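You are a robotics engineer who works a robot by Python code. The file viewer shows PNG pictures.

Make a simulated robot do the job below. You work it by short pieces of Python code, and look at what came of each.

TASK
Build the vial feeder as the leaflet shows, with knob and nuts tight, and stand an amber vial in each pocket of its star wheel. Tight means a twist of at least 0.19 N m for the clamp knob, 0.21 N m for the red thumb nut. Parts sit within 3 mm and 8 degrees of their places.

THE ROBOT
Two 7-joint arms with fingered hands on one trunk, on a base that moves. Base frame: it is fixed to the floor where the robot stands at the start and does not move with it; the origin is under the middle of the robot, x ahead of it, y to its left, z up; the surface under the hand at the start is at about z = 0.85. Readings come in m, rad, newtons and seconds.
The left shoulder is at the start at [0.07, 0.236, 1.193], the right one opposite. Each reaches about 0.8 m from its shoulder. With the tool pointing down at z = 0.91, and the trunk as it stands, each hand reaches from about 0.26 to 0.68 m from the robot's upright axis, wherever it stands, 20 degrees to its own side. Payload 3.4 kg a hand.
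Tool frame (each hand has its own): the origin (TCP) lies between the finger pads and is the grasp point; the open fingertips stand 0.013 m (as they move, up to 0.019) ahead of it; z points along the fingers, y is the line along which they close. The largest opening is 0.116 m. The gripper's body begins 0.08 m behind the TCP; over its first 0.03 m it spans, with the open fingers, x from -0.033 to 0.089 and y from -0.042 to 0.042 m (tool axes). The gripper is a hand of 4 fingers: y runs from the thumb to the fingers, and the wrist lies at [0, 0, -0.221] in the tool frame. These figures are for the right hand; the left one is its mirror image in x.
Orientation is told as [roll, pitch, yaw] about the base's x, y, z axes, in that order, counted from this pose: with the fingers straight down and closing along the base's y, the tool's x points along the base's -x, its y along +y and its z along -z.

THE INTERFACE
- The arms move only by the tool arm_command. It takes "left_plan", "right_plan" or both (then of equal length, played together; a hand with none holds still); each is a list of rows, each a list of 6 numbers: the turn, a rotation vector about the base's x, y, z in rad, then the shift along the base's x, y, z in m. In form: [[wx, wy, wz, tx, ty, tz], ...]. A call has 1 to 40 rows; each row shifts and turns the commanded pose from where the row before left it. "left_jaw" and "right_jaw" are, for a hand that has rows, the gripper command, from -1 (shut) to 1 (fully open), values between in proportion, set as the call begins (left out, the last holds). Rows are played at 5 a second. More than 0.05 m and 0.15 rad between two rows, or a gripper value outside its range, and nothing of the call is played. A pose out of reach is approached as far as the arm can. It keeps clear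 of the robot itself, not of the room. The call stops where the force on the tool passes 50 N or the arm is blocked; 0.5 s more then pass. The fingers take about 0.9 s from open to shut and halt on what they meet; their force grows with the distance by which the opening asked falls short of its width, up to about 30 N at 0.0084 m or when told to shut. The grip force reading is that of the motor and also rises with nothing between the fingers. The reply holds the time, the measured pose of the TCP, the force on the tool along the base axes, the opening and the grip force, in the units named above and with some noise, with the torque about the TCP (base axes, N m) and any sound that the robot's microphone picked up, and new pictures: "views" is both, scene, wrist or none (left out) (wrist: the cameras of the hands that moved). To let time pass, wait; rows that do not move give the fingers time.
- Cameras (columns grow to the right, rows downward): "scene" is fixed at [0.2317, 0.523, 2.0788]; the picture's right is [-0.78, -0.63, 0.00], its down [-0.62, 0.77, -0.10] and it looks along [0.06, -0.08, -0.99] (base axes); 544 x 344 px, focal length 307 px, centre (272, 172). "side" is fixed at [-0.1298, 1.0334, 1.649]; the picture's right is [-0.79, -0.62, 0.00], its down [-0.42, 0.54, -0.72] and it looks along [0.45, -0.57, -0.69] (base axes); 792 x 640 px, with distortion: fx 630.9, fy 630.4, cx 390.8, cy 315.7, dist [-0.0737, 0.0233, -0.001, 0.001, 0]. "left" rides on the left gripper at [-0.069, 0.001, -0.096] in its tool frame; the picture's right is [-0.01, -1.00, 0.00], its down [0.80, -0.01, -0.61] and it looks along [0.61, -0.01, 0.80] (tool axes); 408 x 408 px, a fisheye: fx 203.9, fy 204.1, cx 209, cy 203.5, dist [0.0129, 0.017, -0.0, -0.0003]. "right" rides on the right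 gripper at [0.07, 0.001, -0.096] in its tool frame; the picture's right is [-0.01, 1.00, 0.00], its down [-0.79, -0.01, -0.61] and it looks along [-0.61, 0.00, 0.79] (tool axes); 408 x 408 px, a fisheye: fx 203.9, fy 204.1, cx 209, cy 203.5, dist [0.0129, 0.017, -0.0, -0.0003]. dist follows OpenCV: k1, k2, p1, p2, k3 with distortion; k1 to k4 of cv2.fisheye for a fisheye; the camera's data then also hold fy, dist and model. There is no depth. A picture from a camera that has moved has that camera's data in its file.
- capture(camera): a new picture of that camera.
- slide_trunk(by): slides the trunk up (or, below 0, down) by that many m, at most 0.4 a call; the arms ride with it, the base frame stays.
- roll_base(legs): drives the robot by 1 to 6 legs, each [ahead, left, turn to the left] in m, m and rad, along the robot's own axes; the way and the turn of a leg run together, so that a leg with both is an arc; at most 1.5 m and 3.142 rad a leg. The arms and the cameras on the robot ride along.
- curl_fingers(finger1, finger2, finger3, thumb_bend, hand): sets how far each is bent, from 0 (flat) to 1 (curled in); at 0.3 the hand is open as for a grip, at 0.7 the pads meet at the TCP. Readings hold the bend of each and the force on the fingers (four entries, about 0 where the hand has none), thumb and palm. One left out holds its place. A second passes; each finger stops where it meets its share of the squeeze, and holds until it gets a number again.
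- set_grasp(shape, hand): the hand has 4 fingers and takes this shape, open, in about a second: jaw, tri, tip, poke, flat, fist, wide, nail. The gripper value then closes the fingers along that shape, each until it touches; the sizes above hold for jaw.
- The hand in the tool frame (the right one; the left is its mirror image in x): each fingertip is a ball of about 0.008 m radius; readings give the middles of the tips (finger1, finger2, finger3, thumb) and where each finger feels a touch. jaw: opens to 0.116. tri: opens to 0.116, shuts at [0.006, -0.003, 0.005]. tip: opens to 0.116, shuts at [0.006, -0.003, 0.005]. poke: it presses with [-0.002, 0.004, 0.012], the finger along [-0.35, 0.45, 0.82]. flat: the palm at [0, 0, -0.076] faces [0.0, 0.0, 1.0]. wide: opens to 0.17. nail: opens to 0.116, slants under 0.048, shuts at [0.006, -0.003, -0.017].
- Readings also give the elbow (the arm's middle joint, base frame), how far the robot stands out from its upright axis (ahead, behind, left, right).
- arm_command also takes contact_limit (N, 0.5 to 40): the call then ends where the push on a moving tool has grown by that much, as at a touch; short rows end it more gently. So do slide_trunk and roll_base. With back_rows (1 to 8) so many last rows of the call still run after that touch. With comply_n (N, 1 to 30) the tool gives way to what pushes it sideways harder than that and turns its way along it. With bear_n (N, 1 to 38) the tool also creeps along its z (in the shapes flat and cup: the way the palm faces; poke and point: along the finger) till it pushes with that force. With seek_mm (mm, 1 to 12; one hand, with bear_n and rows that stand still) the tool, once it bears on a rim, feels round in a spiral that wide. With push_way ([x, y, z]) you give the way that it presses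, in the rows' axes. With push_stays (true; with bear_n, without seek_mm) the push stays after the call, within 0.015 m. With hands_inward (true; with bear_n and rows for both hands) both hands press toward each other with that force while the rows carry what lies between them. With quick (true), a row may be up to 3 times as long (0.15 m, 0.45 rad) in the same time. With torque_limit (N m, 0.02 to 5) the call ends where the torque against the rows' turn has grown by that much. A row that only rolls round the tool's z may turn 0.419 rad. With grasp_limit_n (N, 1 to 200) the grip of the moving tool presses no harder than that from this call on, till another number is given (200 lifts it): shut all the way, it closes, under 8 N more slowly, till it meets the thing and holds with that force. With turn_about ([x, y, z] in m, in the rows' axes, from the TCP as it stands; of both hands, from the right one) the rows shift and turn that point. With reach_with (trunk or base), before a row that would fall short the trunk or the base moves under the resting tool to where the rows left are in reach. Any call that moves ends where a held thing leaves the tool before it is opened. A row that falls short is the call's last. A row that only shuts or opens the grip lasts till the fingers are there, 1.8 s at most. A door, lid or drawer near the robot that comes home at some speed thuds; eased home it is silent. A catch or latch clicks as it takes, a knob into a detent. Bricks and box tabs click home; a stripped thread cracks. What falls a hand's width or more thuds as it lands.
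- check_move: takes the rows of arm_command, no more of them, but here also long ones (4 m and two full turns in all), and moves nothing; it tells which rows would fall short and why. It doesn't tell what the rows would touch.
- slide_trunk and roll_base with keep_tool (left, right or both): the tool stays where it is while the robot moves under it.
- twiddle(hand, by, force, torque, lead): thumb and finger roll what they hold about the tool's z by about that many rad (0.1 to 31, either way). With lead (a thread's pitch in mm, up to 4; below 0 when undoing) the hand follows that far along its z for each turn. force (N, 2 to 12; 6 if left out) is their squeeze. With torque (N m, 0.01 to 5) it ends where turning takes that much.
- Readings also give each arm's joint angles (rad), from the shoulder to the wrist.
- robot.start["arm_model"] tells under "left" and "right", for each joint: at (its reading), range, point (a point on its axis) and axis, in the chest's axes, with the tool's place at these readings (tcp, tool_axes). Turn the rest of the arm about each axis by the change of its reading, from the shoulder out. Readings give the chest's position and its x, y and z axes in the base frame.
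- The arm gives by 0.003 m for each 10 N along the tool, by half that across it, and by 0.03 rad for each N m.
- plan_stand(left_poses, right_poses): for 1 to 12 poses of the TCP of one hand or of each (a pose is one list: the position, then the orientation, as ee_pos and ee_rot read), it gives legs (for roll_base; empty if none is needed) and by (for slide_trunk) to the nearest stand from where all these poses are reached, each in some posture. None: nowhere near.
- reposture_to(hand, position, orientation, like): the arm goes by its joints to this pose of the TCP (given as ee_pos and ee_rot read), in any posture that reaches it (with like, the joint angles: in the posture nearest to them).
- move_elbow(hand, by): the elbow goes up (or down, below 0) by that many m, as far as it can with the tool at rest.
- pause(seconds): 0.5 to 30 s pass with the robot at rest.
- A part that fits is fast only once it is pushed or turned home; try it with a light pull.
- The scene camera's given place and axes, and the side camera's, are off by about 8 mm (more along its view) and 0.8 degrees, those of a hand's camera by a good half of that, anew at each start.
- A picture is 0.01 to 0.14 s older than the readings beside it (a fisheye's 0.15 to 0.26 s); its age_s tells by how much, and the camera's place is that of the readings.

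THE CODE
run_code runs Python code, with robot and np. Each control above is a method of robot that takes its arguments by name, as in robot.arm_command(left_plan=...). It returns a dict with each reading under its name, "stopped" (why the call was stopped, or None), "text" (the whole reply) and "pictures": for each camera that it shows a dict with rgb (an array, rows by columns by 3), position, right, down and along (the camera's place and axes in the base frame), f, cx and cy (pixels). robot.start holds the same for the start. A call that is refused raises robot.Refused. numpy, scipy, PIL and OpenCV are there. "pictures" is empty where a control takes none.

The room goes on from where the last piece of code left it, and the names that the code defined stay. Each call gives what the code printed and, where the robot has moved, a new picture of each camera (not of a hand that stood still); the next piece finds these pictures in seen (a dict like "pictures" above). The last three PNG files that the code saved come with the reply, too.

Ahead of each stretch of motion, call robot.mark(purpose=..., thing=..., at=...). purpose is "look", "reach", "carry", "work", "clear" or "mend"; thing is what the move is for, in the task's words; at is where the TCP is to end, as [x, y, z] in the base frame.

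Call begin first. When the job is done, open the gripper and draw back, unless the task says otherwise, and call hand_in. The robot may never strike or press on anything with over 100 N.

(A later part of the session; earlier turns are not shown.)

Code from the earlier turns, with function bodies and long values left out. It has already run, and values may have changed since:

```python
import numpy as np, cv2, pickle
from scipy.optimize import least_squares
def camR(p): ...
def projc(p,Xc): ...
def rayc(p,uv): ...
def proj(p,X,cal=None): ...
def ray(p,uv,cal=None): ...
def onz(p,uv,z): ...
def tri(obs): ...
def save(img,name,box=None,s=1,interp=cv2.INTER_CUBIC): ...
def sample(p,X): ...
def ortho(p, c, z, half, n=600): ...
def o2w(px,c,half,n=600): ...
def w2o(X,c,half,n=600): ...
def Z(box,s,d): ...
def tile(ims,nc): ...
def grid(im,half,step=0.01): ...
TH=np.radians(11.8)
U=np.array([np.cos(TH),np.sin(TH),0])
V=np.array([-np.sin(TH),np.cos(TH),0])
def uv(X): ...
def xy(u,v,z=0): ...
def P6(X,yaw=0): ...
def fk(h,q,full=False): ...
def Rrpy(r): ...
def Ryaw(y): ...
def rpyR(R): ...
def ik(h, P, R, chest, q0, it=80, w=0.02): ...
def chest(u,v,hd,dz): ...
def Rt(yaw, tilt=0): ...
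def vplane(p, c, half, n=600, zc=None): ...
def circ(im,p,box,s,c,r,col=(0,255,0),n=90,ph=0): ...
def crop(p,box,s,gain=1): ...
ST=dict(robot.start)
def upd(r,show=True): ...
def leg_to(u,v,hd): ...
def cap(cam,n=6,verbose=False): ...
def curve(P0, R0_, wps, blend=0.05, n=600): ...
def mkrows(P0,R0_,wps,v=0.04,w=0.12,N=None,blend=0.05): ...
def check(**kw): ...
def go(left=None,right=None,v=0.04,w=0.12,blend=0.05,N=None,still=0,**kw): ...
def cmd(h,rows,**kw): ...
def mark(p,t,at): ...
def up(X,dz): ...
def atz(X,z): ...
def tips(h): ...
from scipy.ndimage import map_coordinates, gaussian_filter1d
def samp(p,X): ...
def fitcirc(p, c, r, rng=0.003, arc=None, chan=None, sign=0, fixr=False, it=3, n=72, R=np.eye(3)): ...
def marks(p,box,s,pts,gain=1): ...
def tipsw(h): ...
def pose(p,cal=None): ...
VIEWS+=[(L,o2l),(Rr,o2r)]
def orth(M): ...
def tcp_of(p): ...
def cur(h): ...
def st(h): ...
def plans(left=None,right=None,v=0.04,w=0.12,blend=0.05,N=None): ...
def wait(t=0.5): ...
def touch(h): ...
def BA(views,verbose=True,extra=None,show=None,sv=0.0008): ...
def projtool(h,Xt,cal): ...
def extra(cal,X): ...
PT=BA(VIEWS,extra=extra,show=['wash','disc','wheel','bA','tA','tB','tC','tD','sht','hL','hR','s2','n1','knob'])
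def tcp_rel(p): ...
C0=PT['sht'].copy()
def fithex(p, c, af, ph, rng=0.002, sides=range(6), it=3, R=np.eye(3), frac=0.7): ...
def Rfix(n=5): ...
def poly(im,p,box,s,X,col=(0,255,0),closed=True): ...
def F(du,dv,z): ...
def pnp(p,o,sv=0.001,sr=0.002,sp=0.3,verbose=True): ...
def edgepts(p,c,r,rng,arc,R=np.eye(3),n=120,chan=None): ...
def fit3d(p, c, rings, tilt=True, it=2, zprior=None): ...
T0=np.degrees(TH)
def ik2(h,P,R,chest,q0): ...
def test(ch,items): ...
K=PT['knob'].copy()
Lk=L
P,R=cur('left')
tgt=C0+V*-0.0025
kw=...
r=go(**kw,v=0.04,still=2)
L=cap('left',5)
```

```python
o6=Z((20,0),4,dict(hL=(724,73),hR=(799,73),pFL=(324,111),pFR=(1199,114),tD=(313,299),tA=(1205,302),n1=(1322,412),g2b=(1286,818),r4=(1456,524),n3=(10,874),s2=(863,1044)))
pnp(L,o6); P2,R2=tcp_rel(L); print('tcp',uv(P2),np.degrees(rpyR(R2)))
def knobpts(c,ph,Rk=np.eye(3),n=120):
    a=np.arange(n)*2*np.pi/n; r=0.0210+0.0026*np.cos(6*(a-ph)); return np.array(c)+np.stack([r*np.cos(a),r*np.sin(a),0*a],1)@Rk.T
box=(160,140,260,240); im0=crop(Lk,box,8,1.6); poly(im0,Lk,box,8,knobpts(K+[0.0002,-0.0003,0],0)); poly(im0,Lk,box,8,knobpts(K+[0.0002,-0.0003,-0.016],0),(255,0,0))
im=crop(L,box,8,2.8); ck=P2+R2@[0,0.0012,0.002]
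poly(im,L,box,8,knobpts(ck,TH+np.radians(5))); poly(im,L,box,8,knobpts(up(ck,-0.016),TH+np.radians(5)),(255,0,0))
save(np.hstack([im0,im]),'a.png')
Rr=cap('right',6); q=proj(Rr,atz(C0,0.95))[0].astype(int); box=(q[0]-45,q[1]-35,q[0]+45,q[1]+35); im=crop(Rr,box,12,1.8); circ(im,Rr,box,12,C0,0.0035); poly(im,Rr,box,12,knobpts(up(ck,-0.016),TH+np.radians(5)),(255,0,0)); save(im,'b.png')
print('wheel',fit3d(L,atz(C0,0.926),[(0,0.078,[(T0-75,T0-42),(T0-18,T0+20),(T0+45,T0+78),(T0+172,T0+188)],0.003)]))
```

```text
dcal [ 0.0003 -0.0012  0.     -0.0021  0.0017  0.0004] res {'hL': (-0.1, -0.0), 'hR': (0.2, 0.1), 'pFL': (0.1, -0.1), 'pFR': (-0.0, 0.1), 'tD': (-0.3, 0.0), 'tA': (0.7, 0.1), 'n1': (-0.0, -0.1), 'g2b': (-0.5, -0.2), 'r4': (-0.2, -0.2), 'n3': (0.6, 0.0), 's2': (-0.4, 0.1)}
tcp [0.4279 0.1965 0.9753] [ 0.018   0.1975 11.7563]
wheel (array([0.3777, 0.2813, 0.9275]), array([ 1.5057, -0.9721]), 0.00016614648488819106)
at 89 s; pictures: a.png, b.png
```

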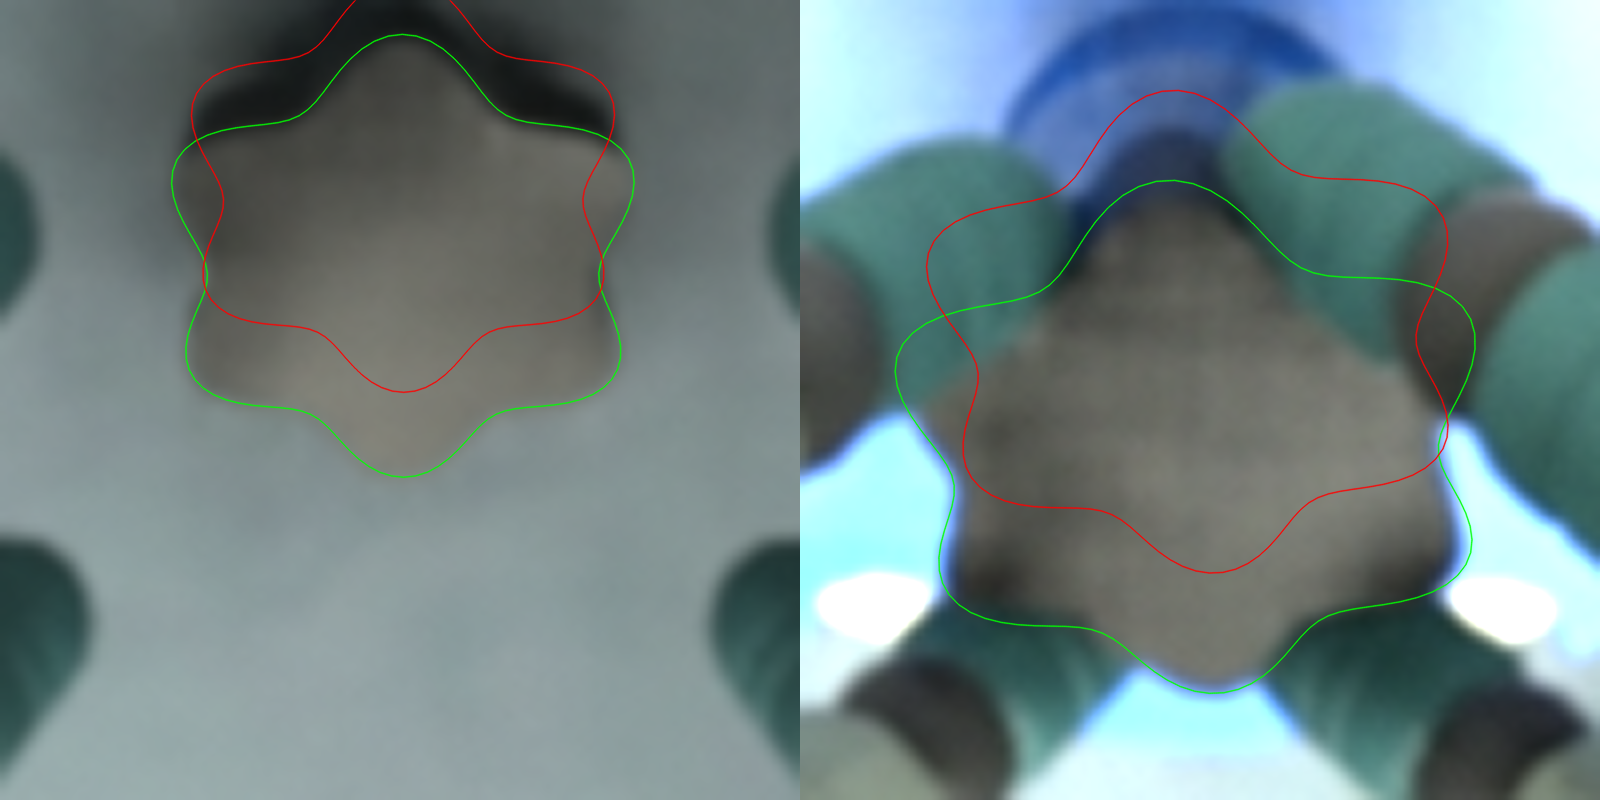

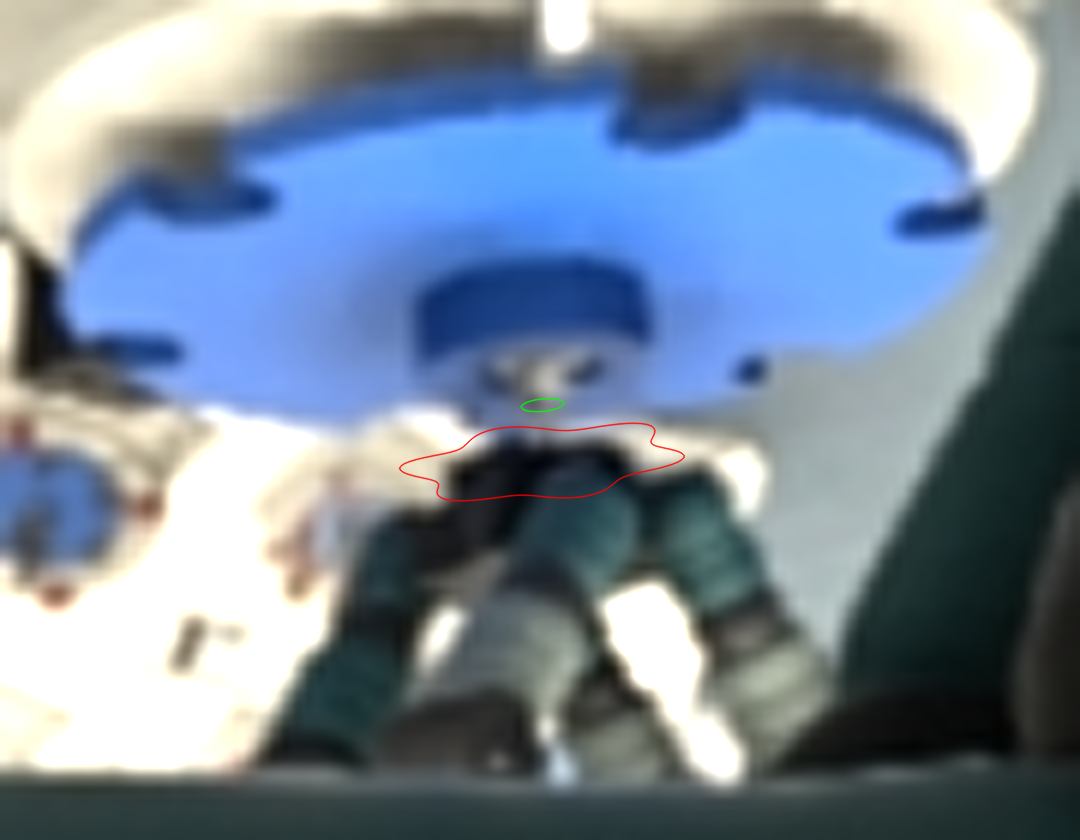

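```python
def fitknob(p,c,ph,arcs,free_z=True,prof=(0.0210,0.0026),rng=0.002):
    x=np.r_[c,ph/100]
    for it in range(3):
        a=np.radians(np.concatenate([np.arange(a0,a1,3.0) for a0,a1 in arcs]))+x[3]*100
        r=prof[0]+prof[1]*np.cos(6*(a-x[3]*100)); d=np.stack([np.cos(a),np.sin(a),0*a],1); s=np.linspace(-rng,rng,41)
        I=samp(p,x[:3]+d[:,None,:]*(r[:,None]+s[None,:])[:,:,None]); g=np.linalg.norm(gaussian_filter1d(I,2,axis=1,order=1,mode='nearest'),axis=2)
        w=np.clip(g-0.6*g.max(1)[:,None],0,None); E=x[:3]+d*(r+(w@s)/w.sum(1))[:,None]; t,dd=ray(p,proj(p,E))
        def f(x):
            X=t+dd*((x[2]-t[2])/dd[:,2])[:,None]-x[:3]; aa=np.arctan2(X[:,1],X[:,0])
            return np.r_[np.hypot(X[:,0],X[:,1])-(prof[0]+prof[1]*np.cos(6*(aa-x[3]*100))),(x[2]-c[2])*(0.01 if free_z else 100)]
        o=least_squares(f,x,loss='soft_l1',f_scale=0.0002,x_scale=0.001); x=o.x
    return x[:3],np.degrees(x[3]*100),float(np.median(np.abs(o.fun)))
print('on table',fitknob(Lk,K,0,[(0,360)]), fitknob(Lk,K,0,[(0,360)],False))
arcs=[(-12,14),(66,122),(165,195),(240,280)]
for fz in (True,False):
    c,ph,e=fitknob(L,ck,TH+np.radians(5),arcs,fz); print(uv(c),ph-T0,e,'in tool',R2.T@(c-P2))
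print('shaft',uv(C0))
box=(160,140,260,240); im=crop(L,box,9,1.0); c,ph,e=fitknob(L,ck,TH+np.radians(5),arcs); poly(im,L,box,9,knobpts(c,np.radians(ph))); save(im.astype(float)*1.4,'a.png')
```

```text
on table (array([0.6223, 0.7653, 0.868 ]), np.float64(-0.8090322480330631), 0.00019896697729850088) (array([0.6222, 0.7653, 0.8679]), np.float64(-0.788752767319069), 0.00019889326120497985)
[0.4261 0.1979 0.9722] 5.175674840638589 0.00029560431160789713 in tool [0.0018 0.0013 0.0031]
[0.4269 0.1977 0.9733] 5.076937156982243 0.00042778115357693103 in tool [0.001  0.0012 0.002 ]
shaft [0.4274 0.1982 0.9468]
at 89 s; pictures: a.png
```

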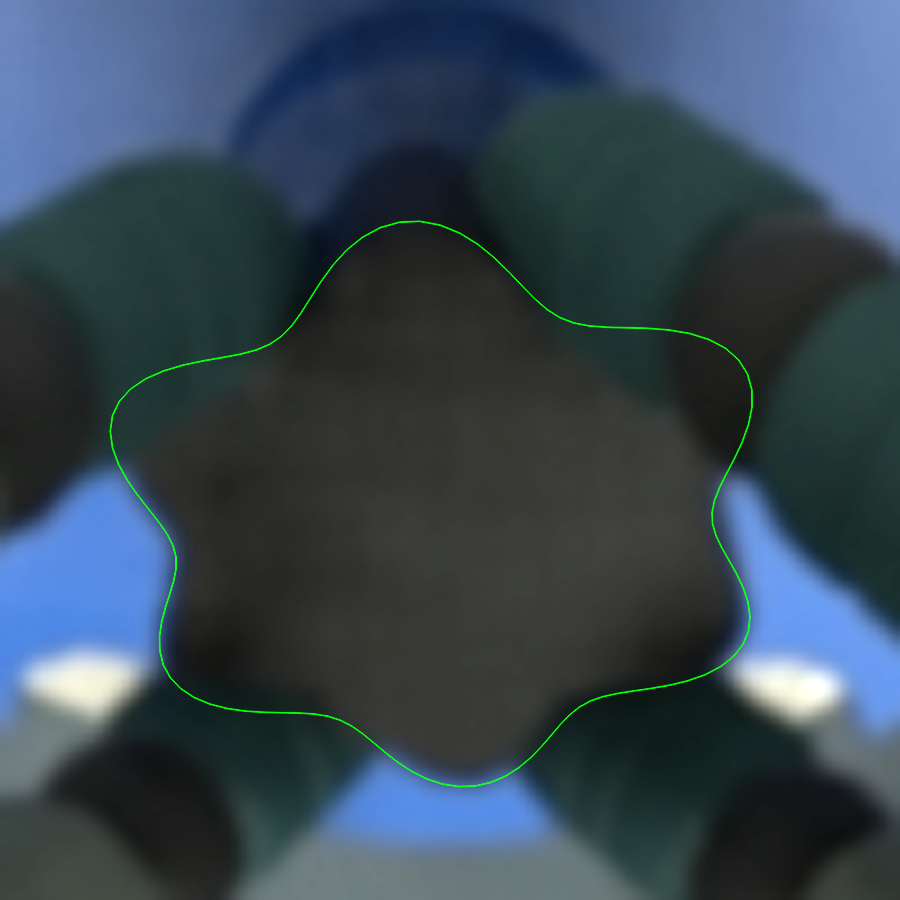

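```python
d=U*0.0009+V*0.0004
mark('carry','clamp knob',atz(C0,0.962))
rows=[[0,0,0,d[0],d[1],-0.003]]+[[0,0,0,0,0,-0.002]]*9
r=cmd('left',rows,contact_limit=3); print(tips('left'),r.get('left_touch'))
def track(p,ref_list,verbose=True,win=7):
    # re-find known marks by warping a reference view round each point
    o={}
    for k,(pr,qr) in ref_list.items():
        X=PT[k]; half=0.008; n=48
        A=ortho(pr,X,X[2],half,n); B=ortho(p,X,X[2],half*1.75,84)
        res=cv2.matchTemplate(B.astype(np.float32),A.astype(np.float32),cv2.TM_CCOEFF_NORMED); _,mx,_,loc=cv2.minMaxLoc(res)
        if mx>0.8:
            w=np.clip(res-(mx-0.01),0,None); yy,xx=np.mgrid[:res.shape[0],:res.shape[1]]; l=np.array([(w*xx).sum(),(w*yy).sum()])/w.sum()
            Y=np.r_[o2w(l+n/2,X,half*1.75,84)[0],X[2]]; o[k]=tuple(proj(p,Y)[0])
    return o
L6=L; REF={k:(L6,o6[k]) for k in ['hL','hR','pFL','pFR','tD','tA','n1','g2b','r4','n3','s2']}
L=cap('left',4); o=track(L,REF); pnp(L,o); P2,R2=tcp_rel(L); print('tcp',uv(P2))
c,ph,e=fitknob(L,P2+R2@[0.0018,0.0013,0.003],TH+np.radians(5),arcs); print(uv(c),ph-T0,e,'in tool',R2.T@(c-P2))
```

```text
t 90.7 stopped: stopped in row 7 (left hand): the force on the tool changed by as much as was asked; the commanded pose now lies on the row's line, as far along as the tool got
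left uvz [0.4278 0.1961 0.967 ] rpy [ 0.   0.1 -0.1] (ee-cam [ 0.0006 -0.0016 -0.0002] ) F [0.1, -0.1, 2.1] T [-0.02, 0.02, 0.01] gap 0.0064 grip 12.1 ff [11.9, 27.3, 6.8, 0.0, 23.3, 0.1] 
   q [1.374, 0.627, -1.401, 2.112, -1.681, 1.696, 0.531] elb [0.56 0.48 1.15]
[[-0.0184  0.0172  0.0031]
 [ 0.0187  0.0119  0.0058]
 [ 0.0187 -0.0113  0.0015]
 [-0.0221 -0.009   0.0058]] [[-0.0136, 0.0156, 0.0025], [0.0137, 0.0106, 0.0058], [0.015, -0.0078, 0.0017], [-0.0174, -0.007, 0.0059]]
dcal [-0.0009 -0.0004 -0.0012 -0.0001  0.0007 -0.0012] res {'hL': (-0.1, 0.0), 'hR': (0.2, 0.0), 'pFL': (-0.5, -0.2), 'pFR': (0.3, -0.1), 'tD': (0.5, 0.0), 'tA': (-0.5, 0.0), 'n1': (0.2, 0.1), 'g2b': (0.0, 0.0), 'r4': (-0.1, 0.1), 'n3': (-0.1, 0.1), 's2': (-0.0, -0.0)}
tcp [0.4289 0.1969 0.9677]
[0.427  0.1983 0.9646] 5.497569631355564 0.00031125603315284786 in tool [0.0019 0.0014 0.0031]
at 91 s; pictures: scene, left, side
```

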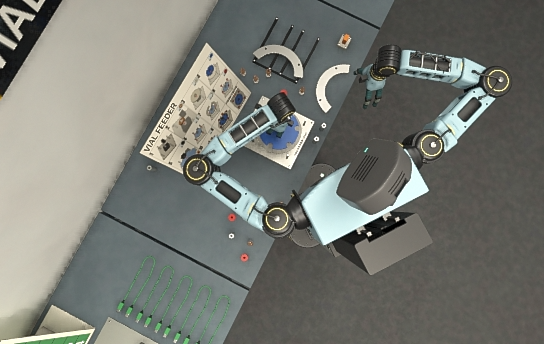

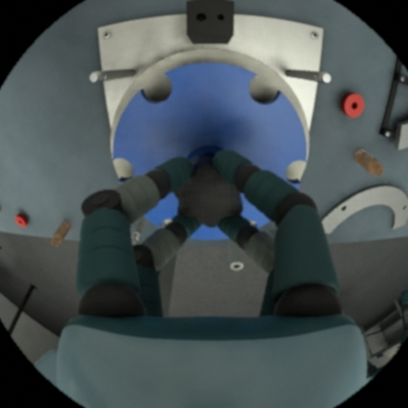

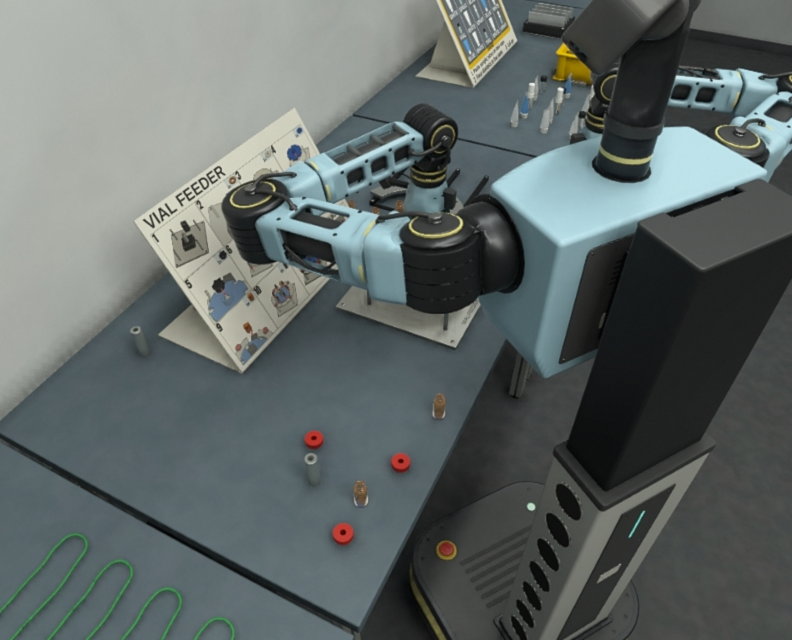

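```python
off=(C0-P2); off[2]=-0.015; print(off)
mark('work','clamp knob',atz(C0,0.966))
rows=[[0,0,-0.12,0,0,0]]+[[0,0,-0.25,0,0,0]]*12+[[0,0,-0.12,0,0,0]]
try:
    r=cmd('left',rows,bear_n=4,torque_limit=0.2,turn_about=off.tolist())
except robot.Refused as e: print('refused',e)
print(tips('left'),r.get('left_touch'))
```

```text
[-0.0017  0.001  -0.015 ]
t 94.1 stopped: None
left uvz [0.4279 0.1983 0.9663] rpy [   0.3    0.2 -185.9] (ee-cam [ 0.0017 -0.0011 -0.0022] ) F [9.9, -2.2, 0.9] T [-0.04, -0.04, 0.05] gap 0.0062 grip 11.5 ff [14.9, 38.2, 8.2, 0.1, 24.2, 0.0] 
   q [1.436, 0.644, -1.47, 2.133, -1.662, 1.641, -2.698] elb [0.56 0.48 1.17]
[[-0.0184  0.0172  0.0031]
 [ 0.0187  0.0119  0.0058]
 [ 0.0187 -0.0113  0.0015]
 [-0.0224 -0.0078  0.0052]] [[-0.0139, 0.0148, 0.0031], [0.0137, 0.0108, 0.0058], [0.0156, -0.0072, 0.0022], [-0.0179, -0.006, 0.0046]]
at 94 s; pictures: scene, left, side
```

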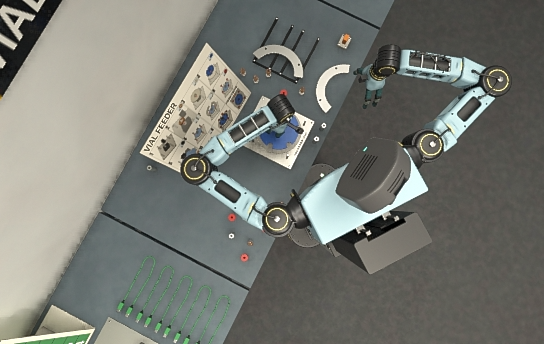

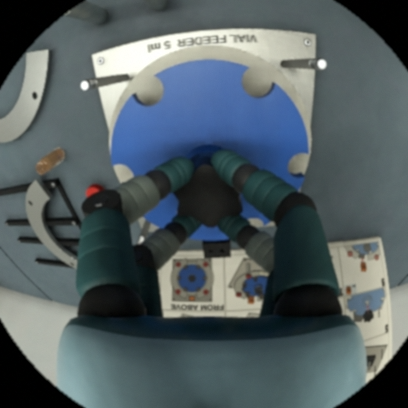

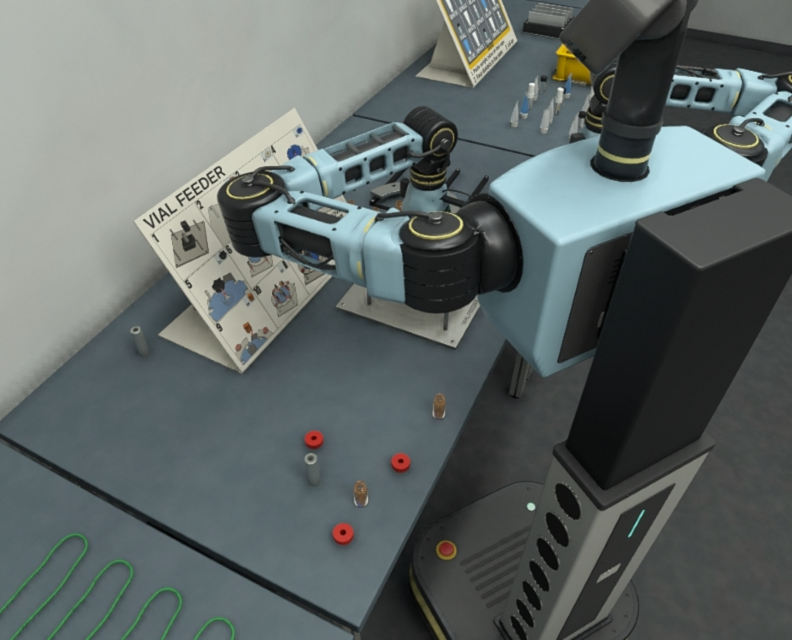

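```python
mark('work','clamp knob',atz(C0,0.964))
r=cmd('left',[[0,0,0,0.0018,-0.0004,0],[0]*6,[0]*6,[0]*6]); print(r.get('left_mean force'))
L=cap('left',5); L7=L
save(marks(L,(0,0,408,280),3.8,{k:PT[k] for k in ['sht','tA','tB','tC','tD','hL','hR','s1','s2','pNL','pNR','n1','g2b','g1b','r4','r3']},1.2),'a.png')
```

```text
t 94.9 stopped: None
left uvz [0.428  0.1982 0.9661] rpy [   0.3    0.1 -186. ] (ee-cam [ 0.0017 -0.0011 -0.0021] ) F [4.2, -0.1, 3.8] T [-0.02, 0.01, 0.03] gap 0.0062 grip 11.9 ff [15.3, 35.5, 8.4, 0.1, 25.9, 0.0] 
   q [1.435, 0.642, -1.471, 2.124, -1.66, 1.639, -2.707] elb [0.56 0.47 1.17]
[5.39, -0.89, 3.71]
at 95 s; pictures: scene, side, a.png
```

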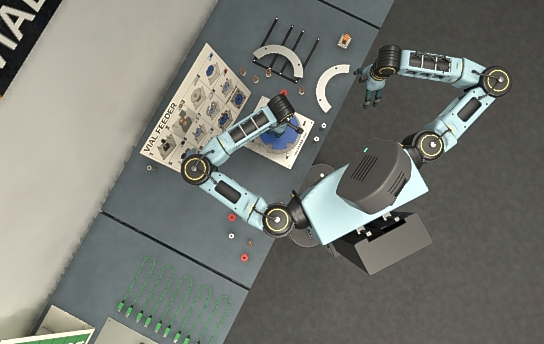

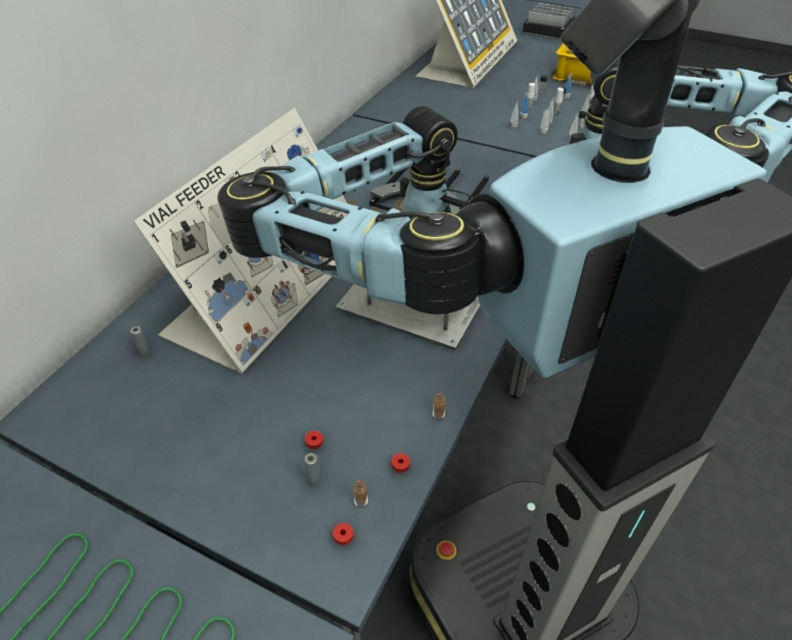

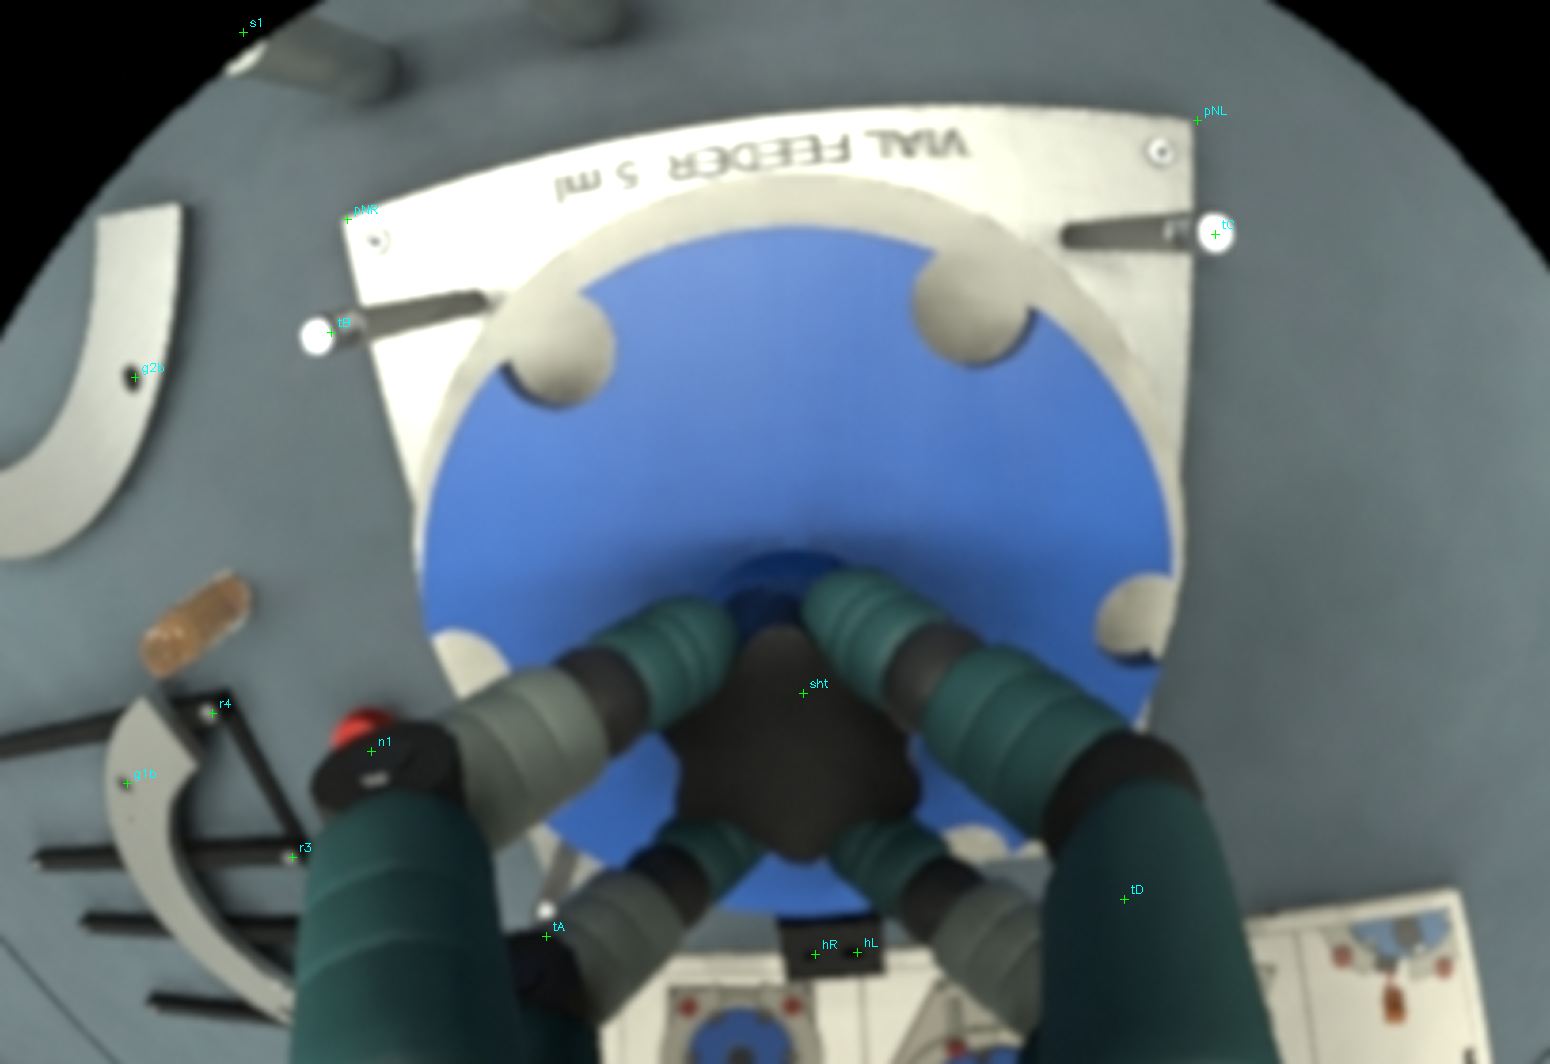

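```python
o7=Z((0,0),3.8,dict(tB=(316,336),tC=(1216,232),pNR=(341,216),pNL=(1195,122),g2b=(132,378),r4=(210,712),r3=(291,857),g1b=(125,784),hL=(852,953),hR=(811,955),bB=(478,300),bC=(1071,236),lfL=(1459,888)))
VIEWS+=[(L6,o6),(L7,o7)]
ZFIX={'wash':(0.857,0.002)}
PT=BA(VIEWS,extra=extra,show=['wash','bA','tA','tB','tC','tD','sht','hL','hR','s2','s1','n1','g2b','g1b'],sv=0.001)
C0=PT['sht'].copy()
for p in (L6,L7):
    P2,R2=tcp_rel(p); c,ph,e=fitknob(p,P2+R2@[0.0018,0.0013,0.003],rpyR(R2)[2]+np.radians(5),arcs); print('tcp',uv(P2),'knob',uv(c),e,'in tool',R2.T@(c-P2),'shaft in tool',R2.T@(atz(C0,c[2])-P2))
print(fit3d(L7,atz(C0,0.926),[(0,0.078,[(T0+105,T0+138),(T0+162,T0+200),(T0+225,T0+258),(T0-8,T0+8)],0.003)]))
```

```text
scene [ 0.0014  0.0041 -0.0029 -0.0007  0.0084  0.0023] +- [0.0045 0.004  0.002  0.0032 0.0036 0.0018]
side [ 0.0027 -0.0094  0.0013 -0.0036 -0.0009  0.0031] +- [0.0019 0.0018 0.0017 0.0014 0.0016 0.0016]
left [ 0.0008  0.0001 -0.0033  0.0079 -0.0113  0.0023] +- [0.0005 0.0005 0.001  0.0015 0.0014 0.0015]
right [ 0.0002 -0.0021  0.0073  0.001   0.0006 -0.0024] +- [0.0009 0.001  0.0011 0.0017 0.0017 0.0018]
 view 2 right [-0.     -0.0002  0.0004 -0.     -0.0004 -0.0029] rms 0.2
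 view 3 left [-0.0003  0.0001 -0.0011  0.0019 -0.0003  0.0006] rms 0.18
 view 4 right [-0.0008 -0.      0.      0.0008 -0.0003  0.0019] rms 0.18
 view 5 left [ 0.0009 -0.      0.0001  0.0007 -0.0005  0.0006] rms 0.25
 view 6 left [-0.0004  0.0001  0.0005  0.0002 -0.0003  0.0004] rms 0.14
 view 7 right [ 0.0008  0.0001 -0.     -0.0007  0.0008  0.0003] rms 0.26
 view 8 left [-0.0009  0.0001 -0.0003 -0.0001 -0.0003 -0.0015] rms 0.19
 view 9 left [ 0.0003 -0.0005 -0.0001 -0.0006  0.0008  0.    ] rms 0.14
 view 10 left [ 0.0008 -0.0003  0.0007 -0.0011  0.     -0.0001] rms 0.32
wash [0.2414 0.7932 0.8584] [0.3985 0.727  0.8584] +- [0.0009 0.0008 0.0011]
bA [0.4682 0.2218 0.8585] [0.5037 0.1214 0.8585] +- [0.0006 0.0006 0.0011]
tA [0.4682 0.2217 0.9341] [0.5036 0.1213 0.9341] +- [0.0006 0.0006 0.001 ]
tB [0.3184 0.1907 0.9342] [0.3507 0.1216 0.9342] +- [0.0006 0.0006 0.0011]
tC [0.2874 0.3406 0.934 ] [0.351  0.2746 0.934 ] +- [0.0005 0.0005 0.0011]
tD [0.4372 0.3715 0.9342] [0.504  0.2743 0.9342] +- [0.0005 0.0005 0.001 ]
sht [0.3778 0.2812 0.9481] [0.4273 0.198  0.9481] +- [0.0005 0.0005 0.0011]
hL [0.4859 0.3095 0.9138] [0.5389 0.2036 0.9138] +- [0.0006 0.0006 0.0011]
hR [0.4886 0.2969 0.9137] [0.539  0.1908 0.9137] +- [0.0006 0.0006 0.0011]
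s2 [0.2423 0.2167 0.9113] [0.2815 0.1626 0.9113] +- [0.0007 0.0006 0.0011]
s1 [0.2525 0.1566 0.9113] [0.2792 0.1016 0.9113] +- [0.0007 0.0007 0.0011]
n1 [0.4647 0.1376 0.8646] [0.483  0.0397 0.8646] +- [0.0007 0.0007 0.0011]
g2b [0.3299 0.0654 0.8591] [ 0.3363 -0.0034  0.8591] +- [0.0007 0.0007 0.0011]
g1b [0.4893 0.0067 0.8714] [ 0.4803 -0.0935  0.8714] +- [0.0008 0.0008 0.0012]
tcp [0.4275 0.1966 0.9757] knob [0.426  0.1976 0.9733] 0.0002688020273640124 in tool [0.0015 0.001  0.0024] shaft in tool [0.0002 0.0013 0.0024]
tcp [0.4283 0.1989 0.9655] knob [0.4293 0.1976 0.9636] 0.00010672919149221777 in tool [0.0011 0.0012 0.0019] shaft in tool [-0.0009  0.0011  0.0019]
(array([0.378 , 0.2814, 0.9274]), array([-0.9183, -0.8746]), 7.031997529875766e-05)
at 95 s; pictures: none, as the robot has not moved
```

```python
mark('work','clamp knob',atz(C0,0.963))
r=upd(robot.twiddle(hand='left',by=6.3,lead=1.25,force=6,torque=0.25)); st('left'); print(r['text'][:1200])
```

```text
t 161.4 stopped: None
left uvz [0.4284 0.1965 0.9637] rpy [ 0.6  0.5 -8.8] (ee-cam [-0.0003 -0.0003 -0.0012] ) F [0.3, -0.4, 0.1] T [0.0, -0.01, 0.0] gap 0.033 grip 0.1 ff [0.1, 0.0, 0.0, 0.0, 0.1, 0.0] 
   q [1.262, 0.602, -1.307, 2.103, -1.738, 1.777, 0.365] elb [0.55 0.47 1.13]
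clock: 161.4
left_ee_pos: [0.3789, 0.2796, 0.9625]
left_ee_rot: [0.012, 0.01, 0.053]
left_ft_force: [0.3, -0.4, 0.1]
left_mean force: [-0.34, 0.07, 0.32]
left_ft_torque: [0.0, -0.01, 0.0]
left_finger_gap: 0.033
left_grip_force: 0.1
left_shape: tip
left_bend: [0.59, 0.58, 0.59, 0.59]
left_finger forces: [0.1, 0.0, 0.0, 0.0, 0.1, 0.0]
left_fingertips: [[-0.0195, 0.0241, 0.0035], [0.0193, 0.0244, 0.0051], [0.0185, -0.025, 0.0042], [-0.0178, -0.0251, 0.005]]
left_joint angles: [1.262, 0.602, -1.307, 2.103, -1.738, 1.777, 0.365]
left_elbow: [0.4421, 0.5724, 1.1323]
right_ee_pos: [0.2157, -0.0253, 0.9922]
right_ee_rot: [-0.002, 0.001, 0.906]
right_ft_force: [-0.2, -0.4, 0.1]
right_mean force: [0.08, 0.06, 0.07]
right_ft_torque: [-0.03, 0.01, 0.02]
right_finger_gap: 0.1158
right_grip_force: 0.0
right_shape: jaw
right_bend: [0.3, 0.3, 0.3, 0.3]
right_finger forces: [0.0, 0.1, 0.0, 0.1, 0.1, 0.0]
right_fingertips: [[0.0194, 0.0665, 0.0046], [-0.019, 0.066, 0.0053], [-0.0189, -0.0663, 0.0056], [0.0196, -0.066, 0.0044]]
right_joint angles: [1.618, 1.391, -1.555, 2.353, 1.616, -1.607, -1.95]
right_elbow: [-0.0609, -0.154, 1.1985]
trunk travel left (down, up): [-0.703, 0.237]
robot x, y, headin
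at 161 s; pictures: scene, left, side
```

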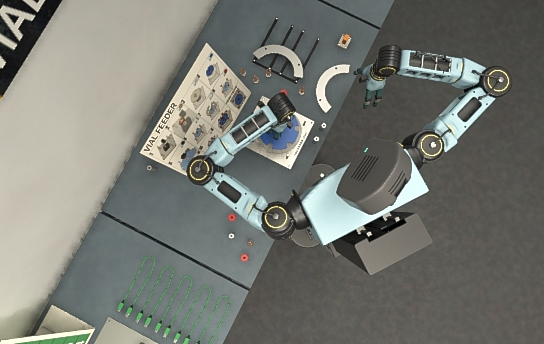

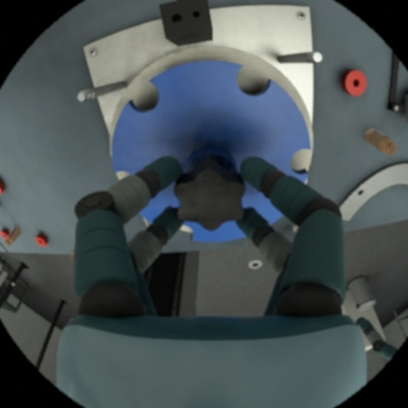

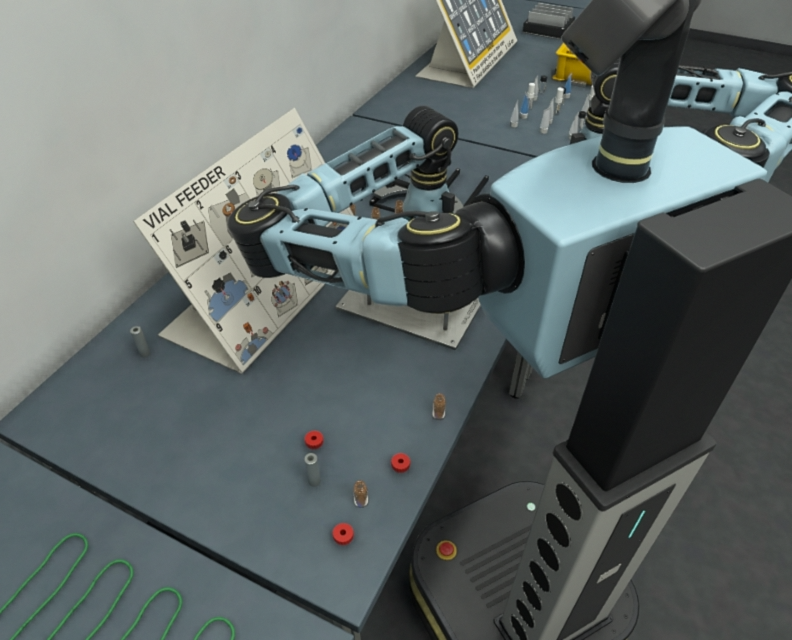

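```python
print(r['text'][1150:]); print([k for k in r.keys()])
def loc(p,verbose=False):
    pnp(p,track(p,REF),verbose=verbose); pnp(p,track(p,REF),verbose=verbose); return tcp_rel(p)
def knobz(p):
    # height of the knob's top, with its centre held on the shaft's axis
    best=None
    for ph in range(0,60,10):
        c,a,e=fitknob(p,atz(C0,0.9635),np.radians(ph),[(0,360)],False)
        if best is None or e<best[2]: best=(c,a,e)
    c,a,e=best; R,t=pose(p); d=c-t; k=((C0-t)[:2]@d[:2])/(d[:2]@d[:2]); return t+k*d,a,e
L=cap('left',5); P2,R2=loc(L,True); print(uv(P2)); X,a,e=knobz(L); print('knob top',uv(X),a,e)
for p in (L7,):
    c,ph,e=fitknob(p,atz(C0,0.9635),rpyR(tcp_rel(p)[1])[2]+np.radians(5),arcs,False); R,t=pose(p); d=c-t; print('before',uv(t+((C0-t)[:2]@d[:2])/(d[:2]@d[:2])*d),ph)
box=(150,130,270,250); im=crop(L,box,8,1.5); poly(im,L,box,8,knobpts(X,np.radians(a))); save(im,'a.png')
Rr=cap('right',6); q=proj(Rr,atz(C0,0.95))[0].astype(int); box=(q[0]-45,q[1]-35,q[0]+45,q[1]+35); im=crop(Rr,box,12,1.5); save(im,'b.png')
```

```text
eft (down, up): [-0.703, 0.237]
robot x, y, heading: [0.0136, 0.3628, -0.429]
stands out: [0.456, 0.263, 0.433, 0.565]
chest position: [0.0173, 0.362, 1.1952]
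chest axes: [[0.9082, -0.4185, -0.0022], [0.4185, 0.9082, 0.0007], [0.0017, -0.0016, 1.0]]
fingers rolled: 6.301
strokes: 8
['stopped', 'text', 'clock', 'left_ee_pos', 'left_ee_rot', 'left_ft_force', 'left_mean force', 'left_ft_torque', 'left_finger_gap', 'left_grip_force', 'left_shape', 'left_bend', 'left_finger forces', 'left_fingertips', 'left_joint angles', 'left_elbow', 'right_ee_pos', 'right_ee_rot', 'right_ft_force', 'right_mean force', 'right_ft_torque', 'right_finger_gap', 'right_grip_force', 'right_shape', 'right_bend', 'right_finger forces', 'right_fingertips', 'right_joint angles', 'right_elbow', 'trunk travel left (down, up)', 'robot x, y, heading', 'stands out', 'chest position', 'chest axes', 'fingers rolled', 'strokes', 'pictures']
dcal [-0.0014  0.0002  0.0006 -0.0004  0.0011 -0.0006] res {'hL': (-0.1, 0.1), 'hR': (-0.0, 0.1), 'pFL': (-0.1, 0.0), 'pFR': (0.1, 1.0), 'tA': (0.6, -0.2), 'n1': (-0.1, -0.2), 'g2b': (0.1, -0.1), 'r4': (-0.0, -0.3), 'n3': (-0.1, -0.2), 's2': (-0.3, 0.0)}
dcal [-0.0015  0.0002  0.0006 -0.0004  0.0011 -0.0006] res {'hL': (-0.0, 0.1), 'hR': (-0.0, 0.2), 'pFL': (-0.2, 0.0), 'pFR': (0.1, 1.0), 'tA': (0.6, -0.2), 'n1': (-0.1, -0.2), 'g2b': (0.1, -0.1), 'r4': (-0.0, -0.3), 'n3': (-0.1, -0.2), 's2': (-0.3, 0.0)}
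[0.428  0.1979 0.9634]
knob top [0.4274 0.1983 0.9658] 5.184114763671159 0.00019891738039289064
before [0.4273 0.1978 0.9664] -168.95329791336093
at 161 s; pictures: a.png, b.png
```

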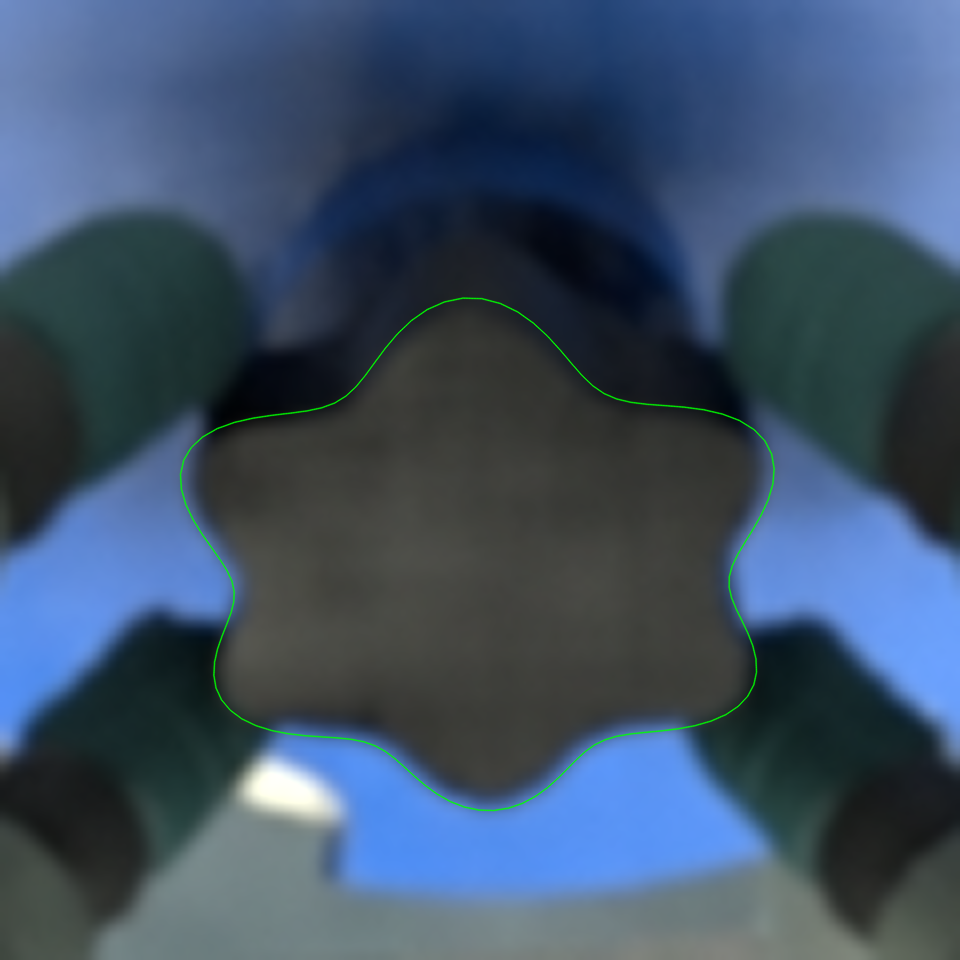

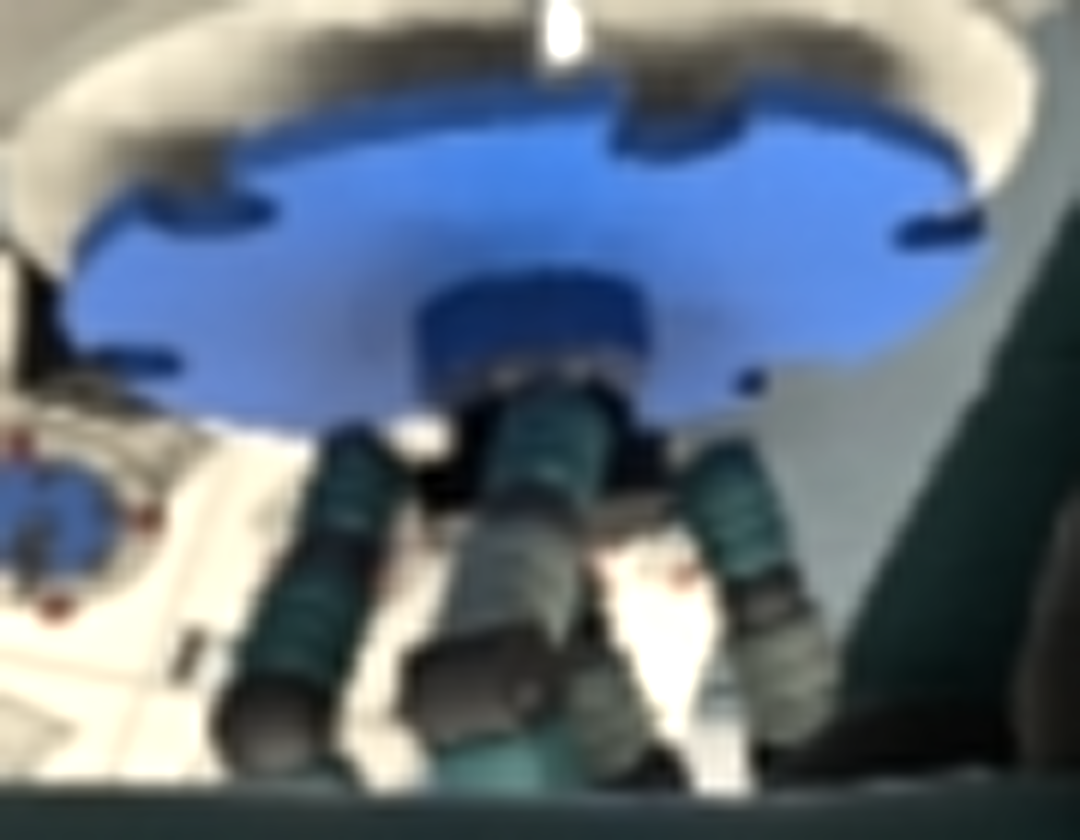

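```python
def spin(total,vmax=0.41,ramp=(0.35,0.75)):
    # row sizes of a smooth roll
    a=abs(total); n=max(int(np.ceil(a/vmax-2*sum(ramp))),0); w=np.array(list(ramp)+[1]*n+list(ramp[::-1])); return np.sign(total)*a*w/w.sum()
def brief(h,tag=''):
    print(tag,'t',ST['clock'],'stop',(ST.get('stopped') or '')[:70],'z',ST[h+'_ee_pos'][2],'q7',ST[h+'_joint angles'][6],'F',ST[h+'_ft_force'],'T',ST[h+'_ft_torque'],'gap',ST[h+'_finger_gap'],'grip',ST[h+'_grip_force'],'ff',ST[h+'_finger forces'],ST.get('sound',''))
def cq(h,rows,tag='',**kw):
    if 'jaw' in kw: kw[h+'_jaw']=kw.pop('jaw')
    r=robot.arm_command(**{h+'_plan':[list(map(float,x)) for x in rows]},**kw); upd(r,False); brief(h,tag)
    for l in r['text'].split('\n'):
        if l.split(':')[0] not in r and 'stopped in' not in l: print('  >',l)
    extra_=[k for k in r if k not in KNOWN]
    if extra_: print('  ',{k:r[k] for k in extra_})
    return r
KNOWN=set(r.keys())|{'left_touch','right_touch',"left joints allow a turn about the tool's z of","right joints allow a turn about the tool's z of"}
mark('work','clamp knob',atz(C0,0.9645))
go(left=[(atz(C0,0.9645)+(cur('left')[0]-P2),Rt(95.2-T0))],w=0.14,left_jaw=-0.2)
r=cq('left',[[0]*6],'shut',jaw=-1,grasp_limit_n=5); print(tips('left'),r.get('left_touch'))
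```

```text
t 164.7 stopped: None
left uvz [0.4272 0.1969 0.9661] rpy [-0.1 -0.1 83.3] (ee-cam [ 0.0004  0.0003 -0.0005] ) F [-0.5, 0.6, -0.3] T [-0.03, 0.0, -0.01] gap 0.0456 grip 0.0 ff [0.0, 0.1, 0.0, 0.0, 0.1, 0.0] 
   q [1.319, 0.616, -1.351, 2.117, -1.712, 1.738, 1.988] elb [0.55 0.47 1.14]
shut t 166.5 stop  z 0.9653 q7 1.986 F [0.4, -0.9, 0.4] T [0.01, 0.02, -0.02] gap 0.0196 grip 4.0 ff [3.9, 3.4, 3.2, 0.0, 5.3, 0.1] 
[[-0.0194  0.0193  0.0053]
 [ 0.0184  0.0192  0.0041]
 [ 0.0187 -0.0184  0.0048]
 [-0.0175 -0.0184  0.0051]] [[-0.0159, 0.0133, 0.0049], [0.0161, 0.0131, 0.0049], [0.0162, -0.0131, 0.0052], [-0.016, -0.0134, 0.0044]]
at 167 s; pictures: scene, left, side
```

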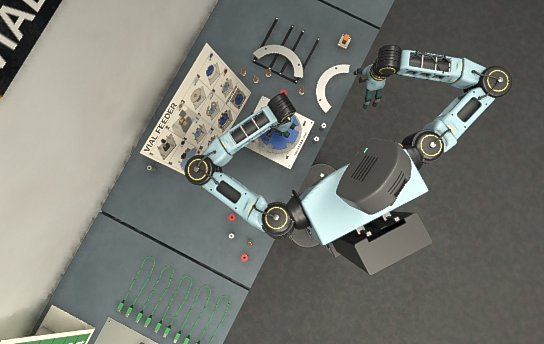

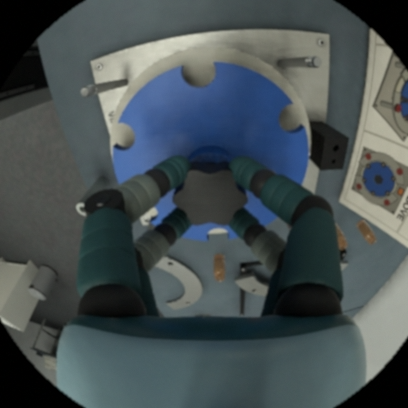

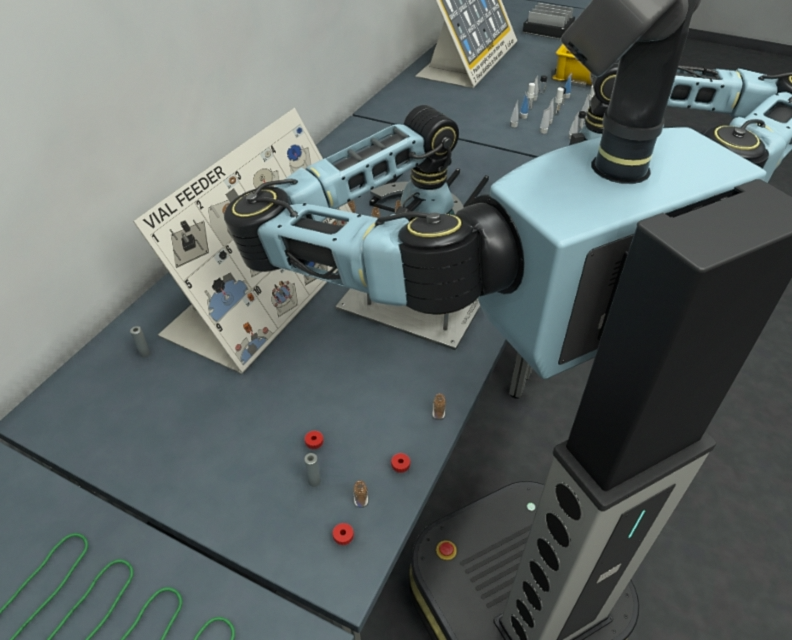

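```python
def rollrows(total,vmax=0.41,dz=0,d=(0,0)):
    s=spin(total,vmax); return [[0,0,a,d[0]*a/total,d[1]*a/total,dz*a/total] for a in s]
r=cq('left',rollrows(-4.7),'turn',bear_n=1.5,torque_limit=0.12); print(tips('left'))
if not r['stopped']:
    r=cq('left',[[0]*6]+rollrows(5.236),'back',jaw=-0.25)
    r=cq('left',[[0]*6],'shut',jaw=-1); print(tips('left'))
    L=cap('left',4); P2,R2=loc(L); X,a,e=knobz(L); print('tcp',uv(P2),'knob top',uv(X),a,e)
```

```text
turn t 170.2 stop  z 0.9641 q7 -2.704 F [1.4, 1.5, 2.0] T [0.0, 0.01, 0.04] gap 0.0181 grip 5.3 ff [5.4, 4.9, 4.9, 0.0, 5.9, 0.0] 
[[-0.0194  0.0193  0.0053]
 [ 0.0189  0.0175  0.0031]
 [ 0.0187 -0.0184  0.0048]
 [-0.0187 -0.0179  0.0047]]
back t 174.7 stop  z 0.965 q7 2.524 F [-0.5, 0.5, -0.8] T [-0.03, 0.03, 0.0] gap 0.0428 grip 0.0 ff [0.0, 0.0, 0.0, 0.0, 0.0, 0.0] 
shut t 176.2 stop  z 0.9634 q7 2.52 F [1.0, 1.9, 0.7] T [0.01, 0.04, -0.06] gap 0.0198 grip 5.0 ff [5.0, 3.8, 4.0, 0.0, 6.1, 0.1] 
[[-0.0189  0.0197  0.0044]
 [ 0.019   0.0178  0.004 ]
 [ 0.0192 -0.0188  0.0047]
 [-0.0192 -0.0181  0.0043]]
tcp [0.4267 0.1979 0.9648] knob top [0.4272 0.1979 0.9645] 38.645162213473625 0.0003825767532193193
at 176 s; pictures: scene, left, side
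```

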